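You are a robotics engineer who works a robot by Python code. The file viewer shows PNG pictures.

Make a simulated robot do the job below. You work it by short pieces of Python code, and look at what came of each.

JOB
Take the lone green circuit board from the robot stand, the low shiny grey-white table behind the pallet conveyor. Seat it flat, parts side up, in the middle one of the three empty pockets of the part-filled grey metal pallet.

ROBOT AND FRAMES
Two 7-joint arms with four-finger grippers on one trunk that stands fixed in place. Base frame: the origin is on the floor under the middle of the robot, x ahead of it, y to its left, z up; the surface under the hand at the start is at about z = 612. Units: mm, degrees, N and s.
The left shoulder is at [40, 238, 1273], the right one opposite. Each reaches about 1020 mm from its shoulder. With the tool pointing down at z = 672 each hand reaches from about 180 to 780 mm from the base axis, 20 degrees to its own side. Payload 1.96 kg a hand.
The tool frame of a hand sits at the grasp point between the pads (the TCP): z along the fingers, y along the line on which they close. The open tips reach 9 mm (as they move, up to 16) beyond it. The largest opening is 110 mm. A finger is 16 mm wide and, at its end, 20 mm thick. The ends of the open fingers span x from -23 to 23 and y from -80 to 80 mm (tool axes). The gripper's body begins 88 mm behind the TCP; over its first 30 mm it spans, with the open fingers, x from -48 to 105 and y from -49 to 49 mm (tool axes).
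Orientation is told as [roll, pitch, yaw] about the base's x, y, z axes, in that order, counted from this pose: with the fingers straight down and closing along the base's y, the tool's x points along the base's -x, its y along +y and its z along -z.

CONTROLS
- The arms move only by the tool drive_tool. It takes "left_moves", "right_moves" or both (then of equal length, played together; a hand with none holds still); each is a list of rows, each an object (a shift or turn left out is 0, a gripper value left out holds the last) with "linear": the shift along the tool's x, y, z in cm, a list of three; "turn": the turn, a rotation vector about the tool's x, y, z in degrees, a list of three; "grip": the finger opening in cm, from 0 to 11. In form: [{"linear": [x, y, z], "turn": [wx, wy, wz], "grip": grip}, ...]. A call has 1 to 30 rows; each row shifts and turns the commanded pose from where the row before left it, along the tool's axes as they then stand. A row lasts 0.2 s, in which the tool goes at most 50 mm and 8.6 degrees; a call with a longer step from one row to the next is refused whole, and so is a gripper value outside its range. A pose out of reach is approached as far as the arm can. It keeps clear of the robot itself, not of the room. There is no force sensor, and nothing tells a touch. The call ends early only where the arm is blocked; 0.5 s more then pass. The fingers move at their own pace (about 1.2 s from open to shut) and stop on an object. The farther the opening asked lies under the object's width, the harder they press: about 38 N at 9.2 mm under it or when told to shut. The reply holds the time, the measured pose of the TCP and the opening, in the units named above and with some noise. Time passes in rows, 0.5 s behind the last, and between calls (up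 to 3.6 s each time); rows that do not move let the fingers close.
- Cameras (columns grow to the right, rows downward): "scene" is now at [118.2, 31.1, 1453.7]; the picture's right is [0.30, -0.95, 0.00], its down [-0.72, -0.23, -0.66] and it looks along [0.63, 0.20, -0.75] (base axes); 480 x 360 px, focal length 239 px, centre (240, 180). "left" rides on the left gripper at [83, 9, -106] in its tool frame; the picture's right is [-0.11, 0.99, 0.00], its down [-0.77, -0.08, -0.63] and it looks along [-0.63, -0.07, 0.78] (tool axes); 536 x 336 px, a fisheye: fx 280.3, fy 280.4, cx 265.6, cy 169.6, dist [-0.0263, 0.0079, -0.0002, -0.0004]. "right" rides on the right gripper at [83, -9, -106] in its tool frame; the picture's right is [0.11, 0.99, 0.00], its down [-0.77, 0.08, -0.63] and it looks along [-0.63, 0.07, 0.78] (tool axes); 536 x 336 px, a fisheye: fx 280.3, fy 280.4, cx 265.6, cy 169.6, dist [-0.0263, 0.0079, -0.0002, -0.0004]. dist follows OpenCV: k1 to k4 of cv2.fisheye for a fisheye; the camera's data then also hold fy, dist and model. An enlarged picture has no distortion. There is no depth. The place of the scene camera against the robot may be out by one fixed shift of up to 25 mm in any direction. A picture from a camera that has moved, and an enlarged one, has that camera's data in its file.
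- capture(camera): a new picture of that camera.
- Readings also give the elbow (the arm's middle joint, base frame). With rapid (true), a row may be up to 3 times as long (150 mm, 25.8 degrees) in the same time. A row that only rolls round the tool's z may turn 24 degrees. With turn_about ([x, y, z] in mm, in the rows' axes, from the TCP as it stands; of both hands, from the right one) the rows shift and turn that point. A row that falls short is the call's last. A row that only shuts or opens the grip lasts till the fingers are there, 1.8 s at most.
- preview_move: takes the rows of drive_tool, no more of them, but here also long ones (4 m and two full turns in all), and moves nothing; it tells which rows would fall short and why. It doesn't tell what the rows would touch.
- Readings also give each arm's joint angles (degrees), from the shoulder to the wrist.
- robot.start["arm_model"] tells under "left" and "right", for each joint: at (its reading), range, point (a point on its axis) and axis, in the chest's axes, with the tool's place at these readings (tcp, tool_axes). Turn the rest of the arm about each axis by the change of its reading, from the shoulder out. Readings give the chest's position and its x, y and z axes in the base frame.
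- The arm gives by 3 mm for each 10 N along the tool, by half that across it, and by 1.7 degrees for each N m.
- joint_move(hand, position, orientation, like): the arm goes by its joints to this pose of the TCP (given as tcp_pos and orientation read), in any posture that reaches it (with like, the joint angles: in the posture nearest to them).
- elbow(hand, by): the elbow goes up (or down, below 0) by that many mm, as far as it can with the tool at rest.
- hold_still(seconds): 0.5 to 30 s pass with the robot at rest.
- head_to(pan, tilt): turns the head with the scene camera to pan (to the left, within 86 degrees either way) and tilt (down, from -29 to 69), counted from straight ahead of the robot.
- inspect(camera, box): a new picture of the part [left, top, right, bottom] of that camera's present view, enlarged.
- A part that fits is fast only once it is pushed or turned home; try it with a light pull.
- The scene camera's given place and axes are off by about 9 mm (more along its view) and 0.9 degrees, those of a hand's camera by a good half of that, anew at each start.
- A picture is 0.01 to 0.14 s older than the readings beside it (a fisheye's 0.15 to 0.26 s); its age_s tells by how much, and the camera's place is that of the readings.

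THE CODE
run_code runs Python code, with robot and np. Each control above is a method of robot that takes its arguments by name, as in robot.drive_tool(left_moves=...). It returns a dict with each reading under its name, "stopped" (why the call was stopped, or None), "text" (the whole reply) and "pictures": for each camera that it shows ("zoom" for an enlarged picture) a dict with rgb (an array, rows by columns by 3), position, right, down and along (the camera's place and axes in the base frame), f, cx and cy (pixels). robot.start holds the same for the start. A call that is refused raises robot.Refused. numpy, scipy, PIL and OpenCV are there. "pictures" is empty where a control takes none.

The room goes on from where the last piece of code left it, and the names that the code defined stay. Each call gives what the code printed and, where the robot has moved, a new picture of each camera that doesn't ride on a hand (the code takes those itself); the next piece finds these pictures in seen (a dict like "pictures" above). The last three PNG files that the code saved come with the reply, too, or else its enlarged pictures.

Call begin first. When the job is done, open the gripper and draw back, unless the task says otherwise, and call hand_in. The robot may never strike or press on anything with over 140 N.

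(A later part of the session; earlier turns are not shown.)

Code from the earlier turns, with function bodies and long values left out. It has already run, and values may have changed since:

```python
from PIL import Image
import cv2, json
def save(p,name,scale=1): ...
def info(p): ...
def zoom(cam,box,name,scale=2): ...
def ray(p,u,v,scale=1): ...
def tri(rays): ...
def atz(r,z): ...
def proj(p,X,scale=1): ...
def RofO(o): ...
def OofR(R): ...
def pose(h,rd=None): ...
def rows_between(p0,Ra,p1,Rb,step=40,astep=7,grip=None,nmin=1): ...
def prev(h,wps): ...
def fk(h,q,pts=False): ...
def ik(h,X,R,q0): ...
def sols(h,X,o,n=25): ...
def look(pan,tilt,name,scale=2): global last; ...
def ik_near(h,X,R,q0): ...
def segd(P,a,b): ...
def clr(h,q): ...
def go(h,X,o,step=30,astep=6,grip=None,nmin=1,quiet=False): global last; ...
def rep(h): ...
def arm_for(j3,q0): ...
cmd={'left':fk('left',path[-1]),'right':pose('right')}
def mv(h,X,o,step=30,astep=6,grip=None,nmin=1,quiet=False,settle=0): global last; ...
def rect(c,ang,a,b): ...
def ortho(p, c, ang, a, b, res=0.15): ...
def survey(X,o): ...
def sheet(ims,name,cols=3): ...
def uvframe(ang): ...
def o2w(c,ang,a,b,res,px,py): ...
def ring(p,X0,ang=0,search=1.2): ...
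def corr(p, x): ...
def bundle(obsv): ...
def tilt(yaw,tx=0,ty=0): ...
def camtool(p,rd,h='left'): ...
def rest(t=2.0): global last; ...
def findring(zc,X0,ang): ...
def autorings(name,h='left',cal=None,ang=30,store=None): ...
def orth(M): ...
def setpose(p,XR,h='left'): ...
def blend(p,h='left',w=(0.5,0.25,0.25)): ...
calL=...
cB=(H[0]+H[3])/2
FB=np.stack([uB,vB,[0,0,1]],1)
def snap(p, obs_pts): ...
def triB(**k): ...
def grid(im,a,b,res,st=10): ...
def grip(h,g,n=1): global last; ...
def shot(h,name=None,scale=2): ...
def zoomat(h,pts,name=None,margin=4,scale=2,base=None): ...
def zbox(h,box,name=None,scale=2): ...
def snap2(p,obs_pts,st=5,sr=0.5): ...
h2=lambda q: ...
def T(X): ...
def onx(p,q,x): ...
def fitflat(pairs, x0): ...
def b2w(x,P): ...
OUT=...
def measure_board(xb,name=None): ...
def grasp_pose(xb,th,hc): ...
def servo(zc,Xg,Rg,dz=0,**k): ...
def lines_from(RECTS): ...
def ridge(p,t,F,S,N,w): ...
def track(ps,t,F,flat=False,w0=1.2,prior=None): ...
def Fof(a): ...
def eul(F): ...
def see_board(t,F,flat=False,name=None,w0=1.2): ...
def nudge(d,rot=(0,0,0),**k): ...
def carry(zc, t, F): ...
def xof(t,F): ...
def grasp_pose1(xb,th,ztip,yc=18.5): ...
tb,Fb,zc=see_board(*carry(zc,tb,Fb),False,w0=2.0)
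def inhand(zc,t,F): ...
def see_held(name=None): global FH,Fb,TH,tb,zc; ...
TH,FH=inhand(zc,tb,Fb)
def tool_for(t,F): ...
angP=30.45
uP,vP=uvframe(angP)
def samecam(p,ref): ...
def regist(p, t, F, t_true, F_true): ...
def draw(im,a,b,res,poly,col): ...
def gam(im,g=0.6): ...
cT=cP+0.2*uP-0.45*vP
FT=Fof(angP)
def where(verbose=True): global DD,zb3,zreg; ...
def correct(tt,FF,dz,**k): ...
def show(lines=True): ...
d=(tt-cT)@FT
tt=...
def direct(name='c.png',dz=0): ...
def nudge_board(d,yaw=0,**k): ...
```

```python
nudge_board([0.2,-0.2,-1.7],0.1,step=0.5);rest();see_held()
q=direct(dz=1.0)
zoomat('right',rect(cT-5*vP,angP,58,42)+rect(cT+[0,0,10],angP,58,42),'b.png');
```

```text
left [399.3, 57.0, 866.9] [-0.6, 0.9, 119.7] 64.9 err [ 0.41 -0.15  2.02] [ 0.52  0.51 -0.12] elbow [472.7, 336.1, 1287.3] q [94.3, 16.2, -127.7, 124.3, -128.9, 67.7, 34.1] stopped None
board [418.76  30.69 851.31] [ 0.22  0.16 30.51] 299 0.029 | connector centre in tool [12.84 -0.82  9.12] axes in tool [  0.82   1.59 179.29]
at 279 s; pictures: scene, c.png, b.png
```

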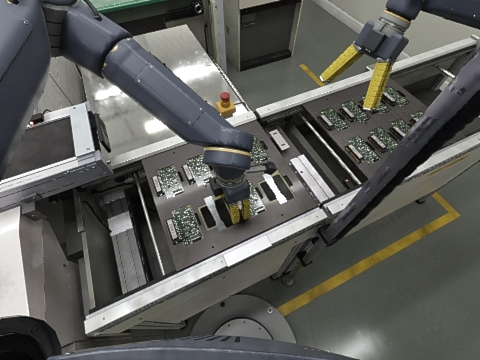

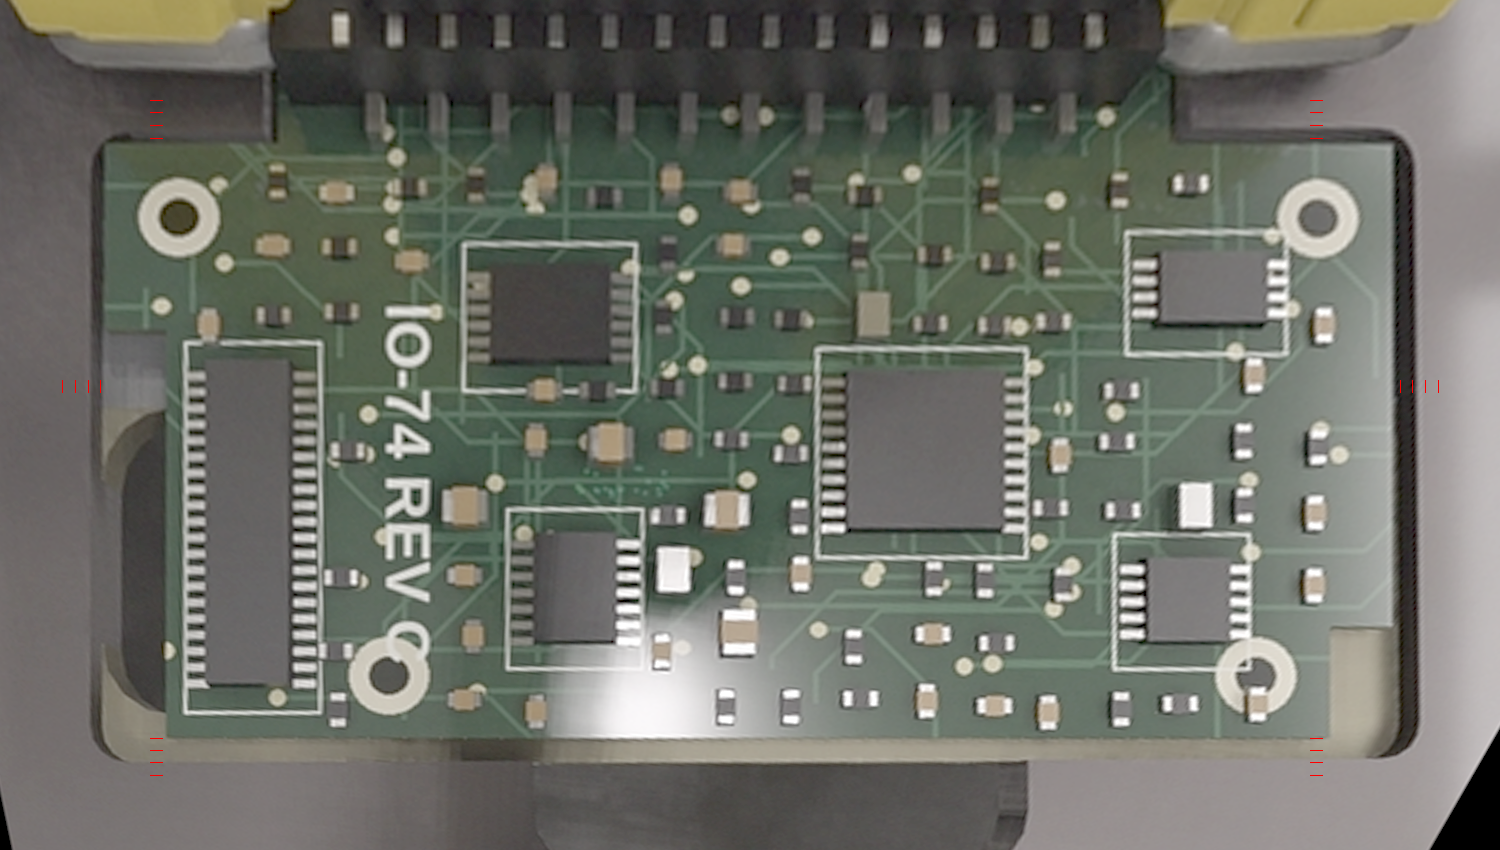

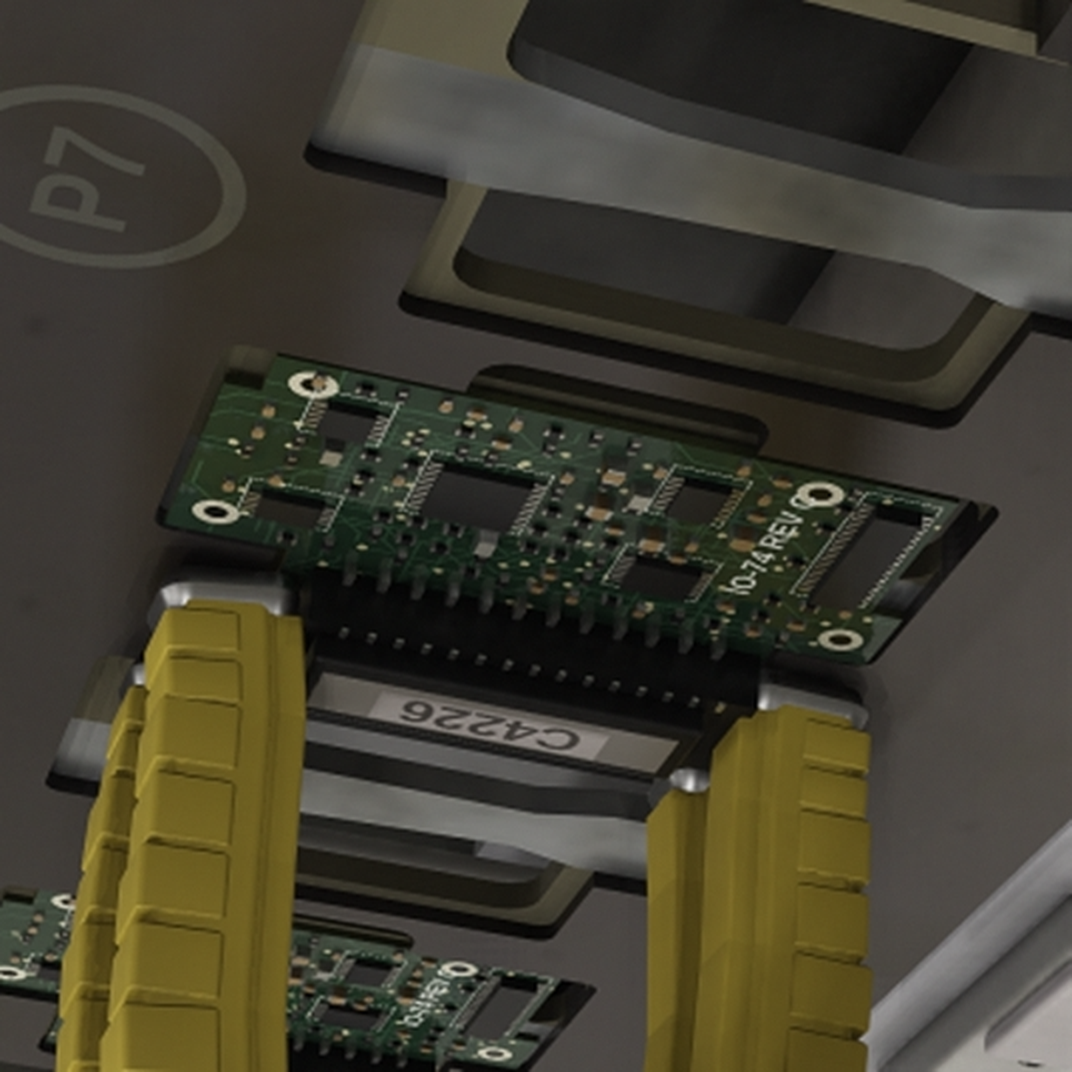

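```python
nudge([0,0,0.8]);rest(1)
for g in (6.5,7.4): print(grip('left',g,3))
rest(1.5)
tb,Fb,zc=see_board(tb,Fb,False)
nudge([0,0,12],step=2.5);rest(1)
nudge([0,0,40],step=8);rest(2)
tb,Fb,zc=see_board(tb,Fb,False,w0=2)
shot('left','a.png')
zoomat('right',rect(cT-5*vP,angP,58,42)+rect(cT+[0,0,10],angP,58,42),'b.png');
q=direct(dz=1.3)
```

```text
left [399.1, 57.0, 866.8] [-0.6, 1.0, 119.7] 64.9 err [ 0.21 -0.15  1.12] [ 0.43  0.46 -0.12] elbow [471.3, 336.3, 1283.1] q [94.3, 16.2, -127.7, 124.4, -129.0, 67.7, 34.2] stopped None
66.1
74.3
board [417.8   30.35 850.27] [-0.25  0.12 30.63] 300 0.022 | connector centre in tool [13.18  0.06 10.44] axes in tool [  0.78   1.28 179.24]
left [397.6, 57.9, 876.4] [-1.1, 1.5, 119.8] 74.3 err [-1.29  0.75 -1.28] [ 0.24 -0.22 -0.01] elbow [472.4, 340.8, 1293.9] q [95.3, 16.5, -127.1, 125.6, -129.1, 68.5, 34.7] stopped None
left [396.9, 54.8, 916.0] [-1.1, 1.5, 119.8] 74.3 err [-1.99 -2.35 -1.68] [ 0.24 -0.22 -0.01] elbow [467.9, 345.6, 1323.5] q [99.2, 17.3, -124.4, 127.8, -124.8, 70.1, 33.1] stopped None
board [417.64  31.63 851.15] [-0.1   0.18 30.58] 292 0.026 | connector centre in tool [ 9.89 -0.57 60.14] axes in tool [  1.07   1.49 179.28]
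at 290 s; pictures: scene, a.png, b.png, c.png
```

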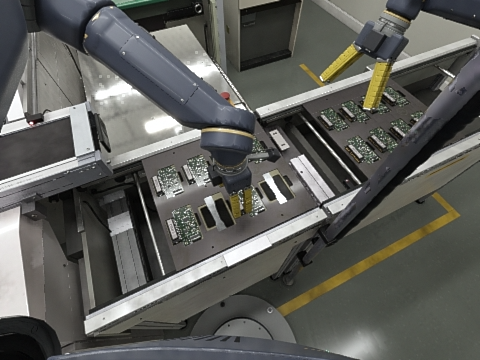

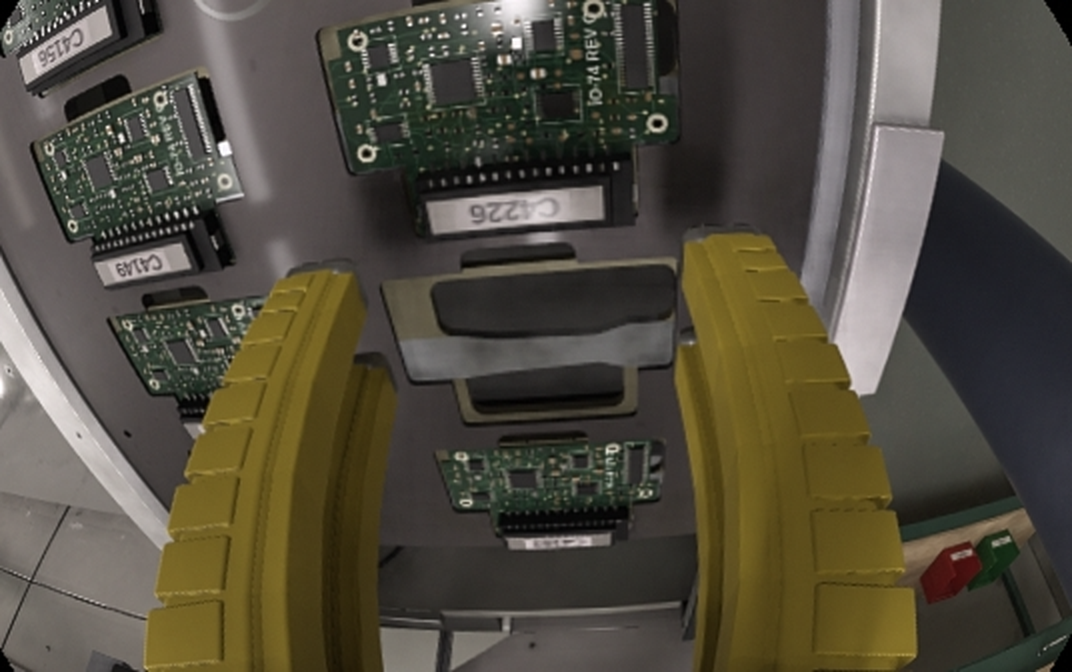

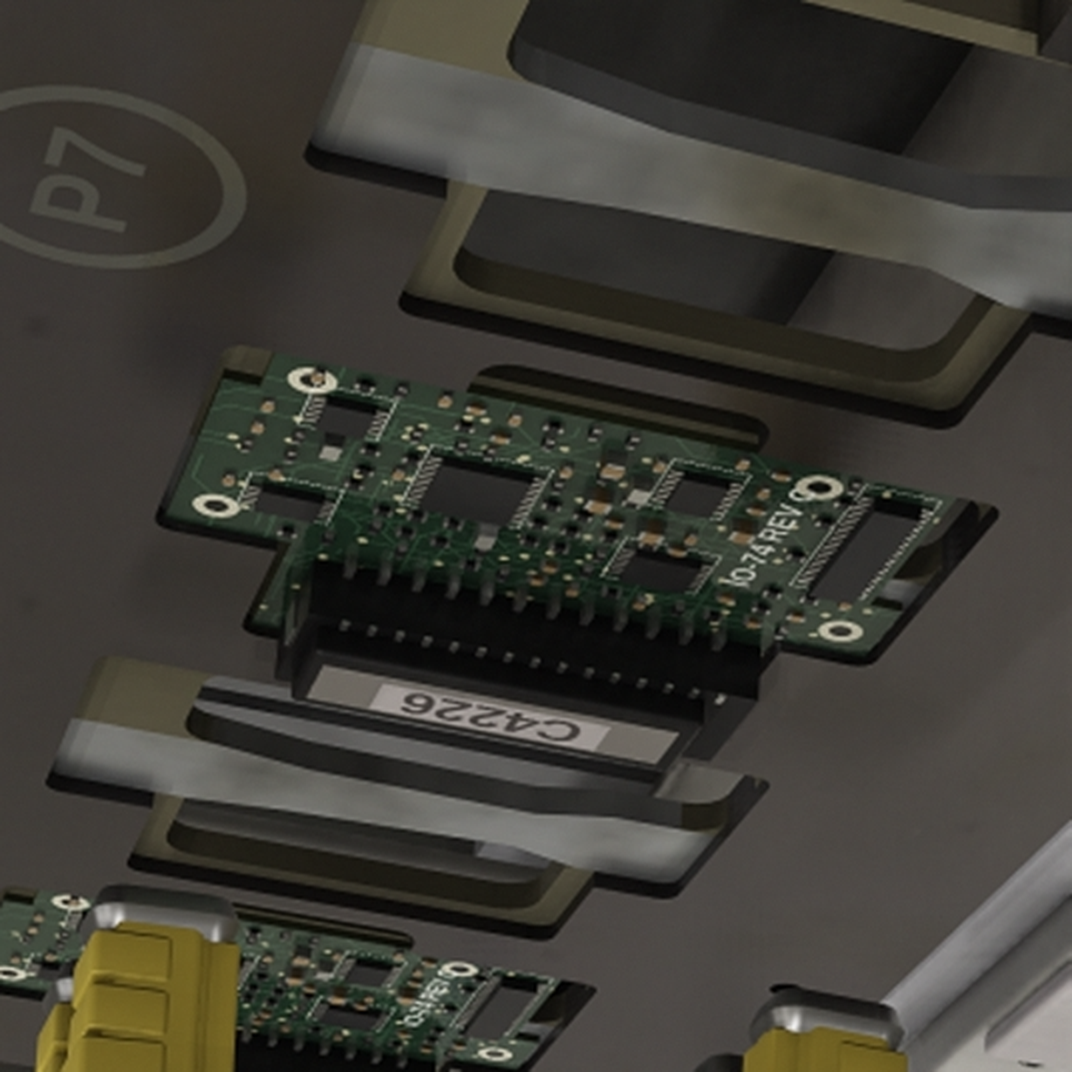

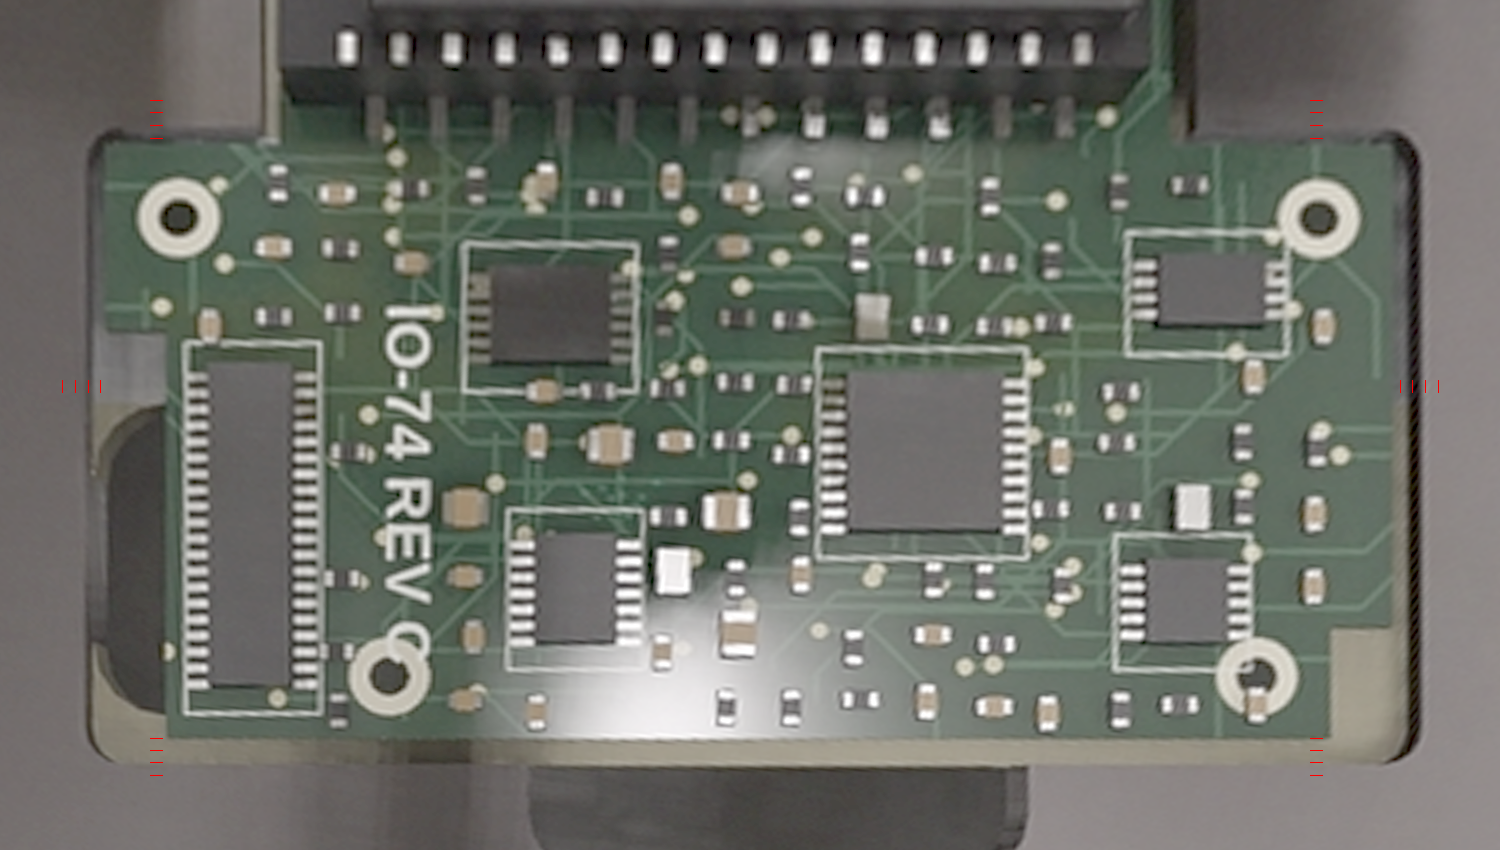

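```python
mv('left',(450,75,975),(0,0,120),step=15,grip=11);rest(2.5)
def best_track(z,t0,F0):
    best=None
    for dx,dy,dz in [(0,0,0),(1.5,0,0),(-1.5,0,0),(0,1.5,0),(0,-1.5,0),(0,0,1.5),(0,0,-1.5)]:
        c=track([z],t0+[dx,dy,dz],F0,False,1.2)
        if best is None or c[2]>best[2]: best=c
    return best
b=shot('left')
for nm,t0,F0 in (('placed',cT,FT),('neighbour',cB,FB)):
    z=samecam(corr(zoomat('left',OUT@F0.T+t0,'a.png' if nm=='placed' else None,margin=6,base=corr(b,calL)),calL),corr(b,calL))
    t,F,n,e=best_track(z,t0,F0);print(nm,t,eul(F),n,round(e,3))
mv('left',(480,110,1100),(0,0,120),step=20)
mv('left',(560,260,1150),(0,0,120),step=25);rest(2)
last=robot.head_to(pan=17.5,tilt=49);rest(1)
zoomat('scene',rect(cT-5*vP,angP,62,45),'b.png')
zbox('scene',[160,120,360,320],'c.png');rep('left');rep('right')
```

```text
left [449.3, 75.8, 973.5] [-0.1, 0.0, 119.7] 110.2 err [-0.7  0.8 -1.5] [ 0.05 -0.09 -0.3 ] elbow [449.1, 373.0, 1375.2] q [106.4, 21.3, -122.6, 122.4, -110.2, 70.3, 17.3] stopped None
placed [418.18  31.02 851.  ] [-0.07  0.22 30.7 ] 292 0.013
neighbour [545.88 106.01 850.05] [-0.12  0.2  30.68] 291 0.024
left [479.1, 110.9, 1100.2] [-0.1, -0.3, 119.7] 110.2 err [-0.9  0.9  0.2] [ 0.31  0.06 -0.3 ] elbow [401.9, 417.1, 1457.0] q [119.2, 27.7, -118.6, 119.4, -95.2, 78.6, -1.0] stopped None
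left [559.9, 256.7, 1151.2] [0.0, -0.2, 119.7] 110.2 err [-0.1 -3.3  1.2] [ 0.17  0.1  -0.3 ] elbow [337.9, 503.9, 1466.7] q [125.9, 40.6, -126.1, 106.3, -92.3, 87.5, -32.2] stopped None
left [558.6, 257.8, 1150.1] [-0.1, -0.3, 119.7] 110.2 q [126.0, 40.6, -126.2, 106.4, -92.4, 87.5, -32.1] elbow [337.8, 505.5, 1463.8] stopped None t 301.9
right [650.9, -214.7, 1040.3] [-0.3, -25.1, 132.3] 110.1 q [91.7, 35.0, -97.4, 72.2, -94.8, 105.1, 49.5] elbow [422.1, -464.6, 1281.9] stopped None t 301.9
at 302 s; pictures: scene, a.png, b.png, c.png
```

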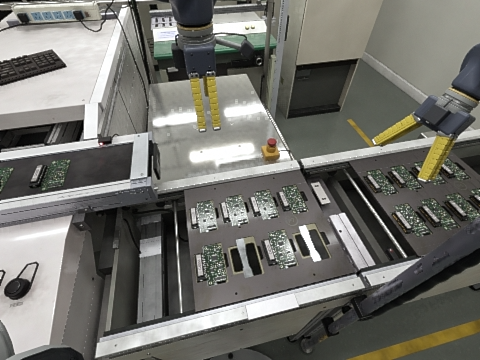

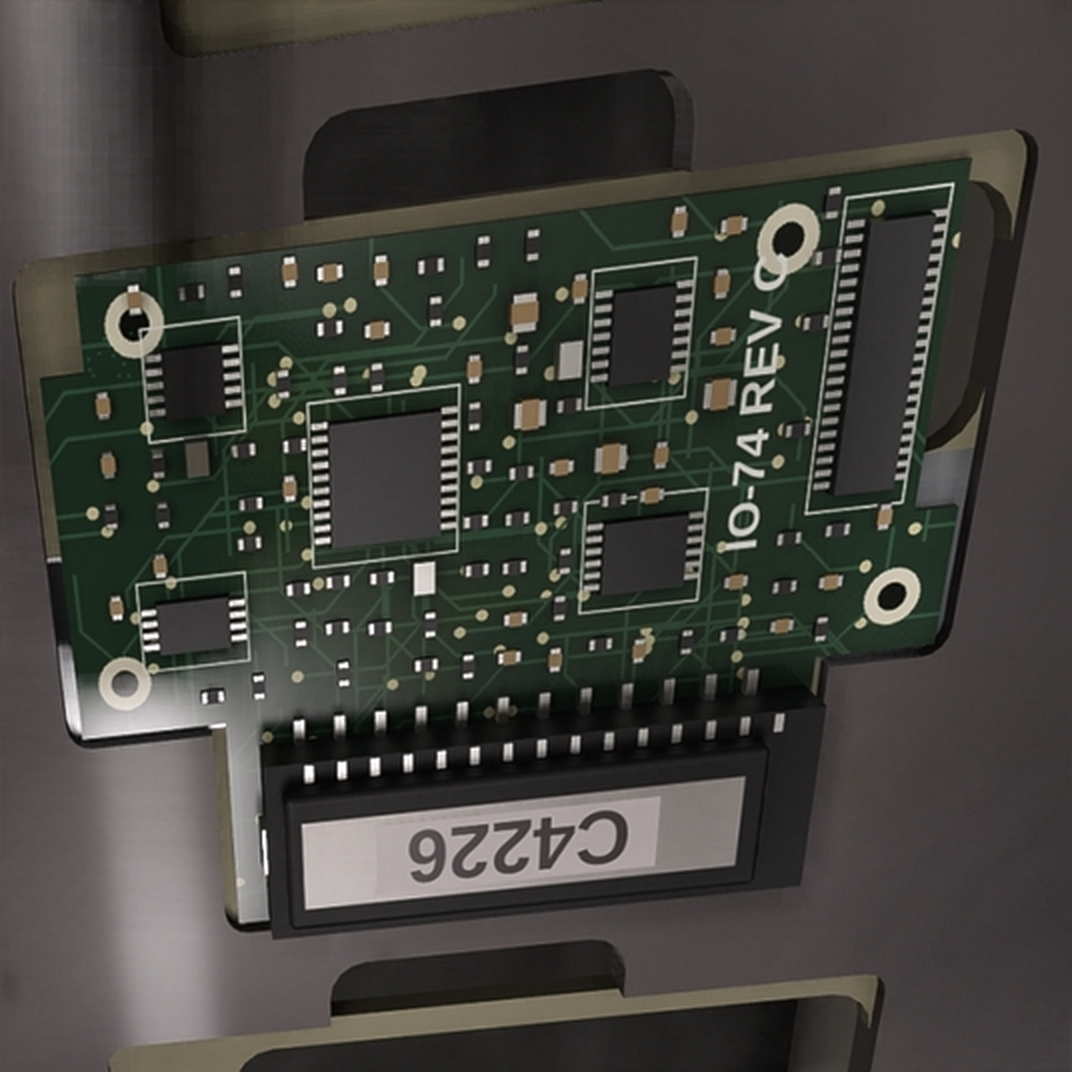

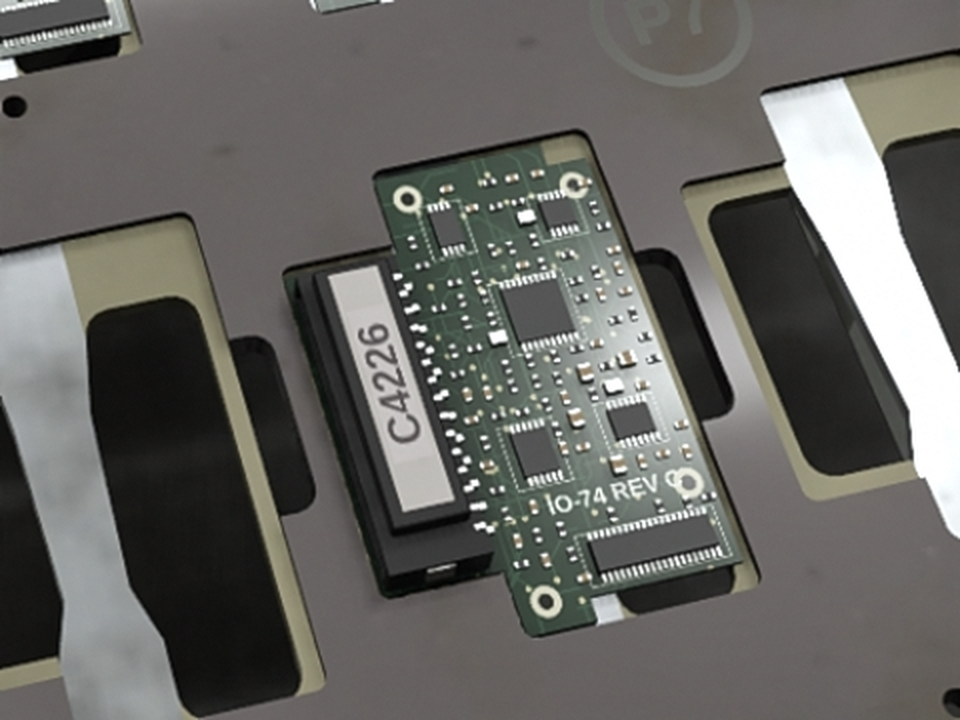

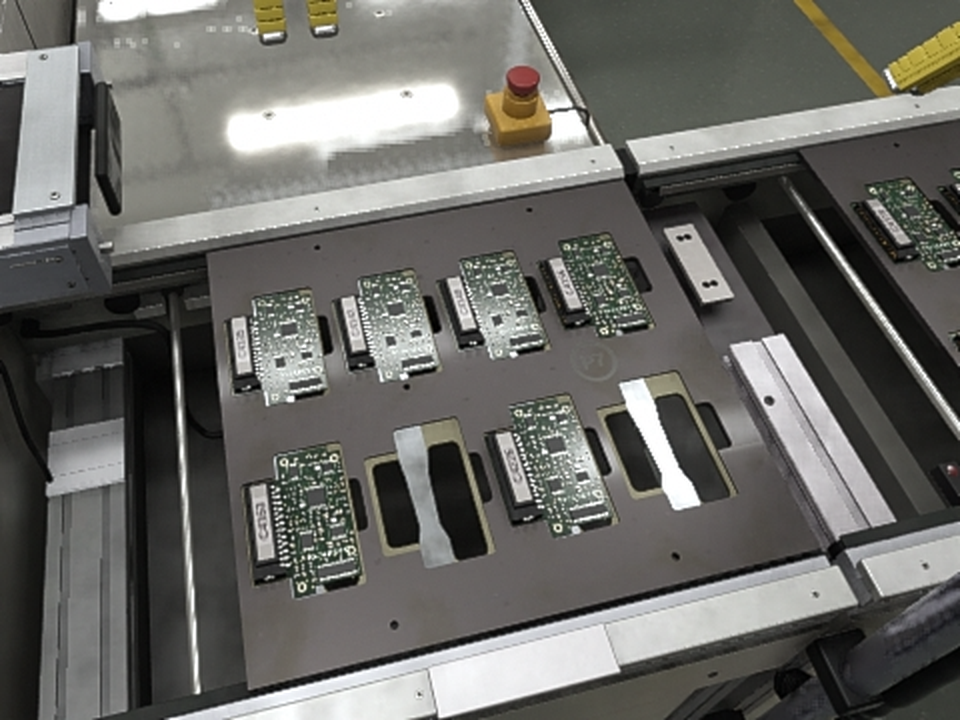

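Request:
hand_in()

```text
Handed in.
```

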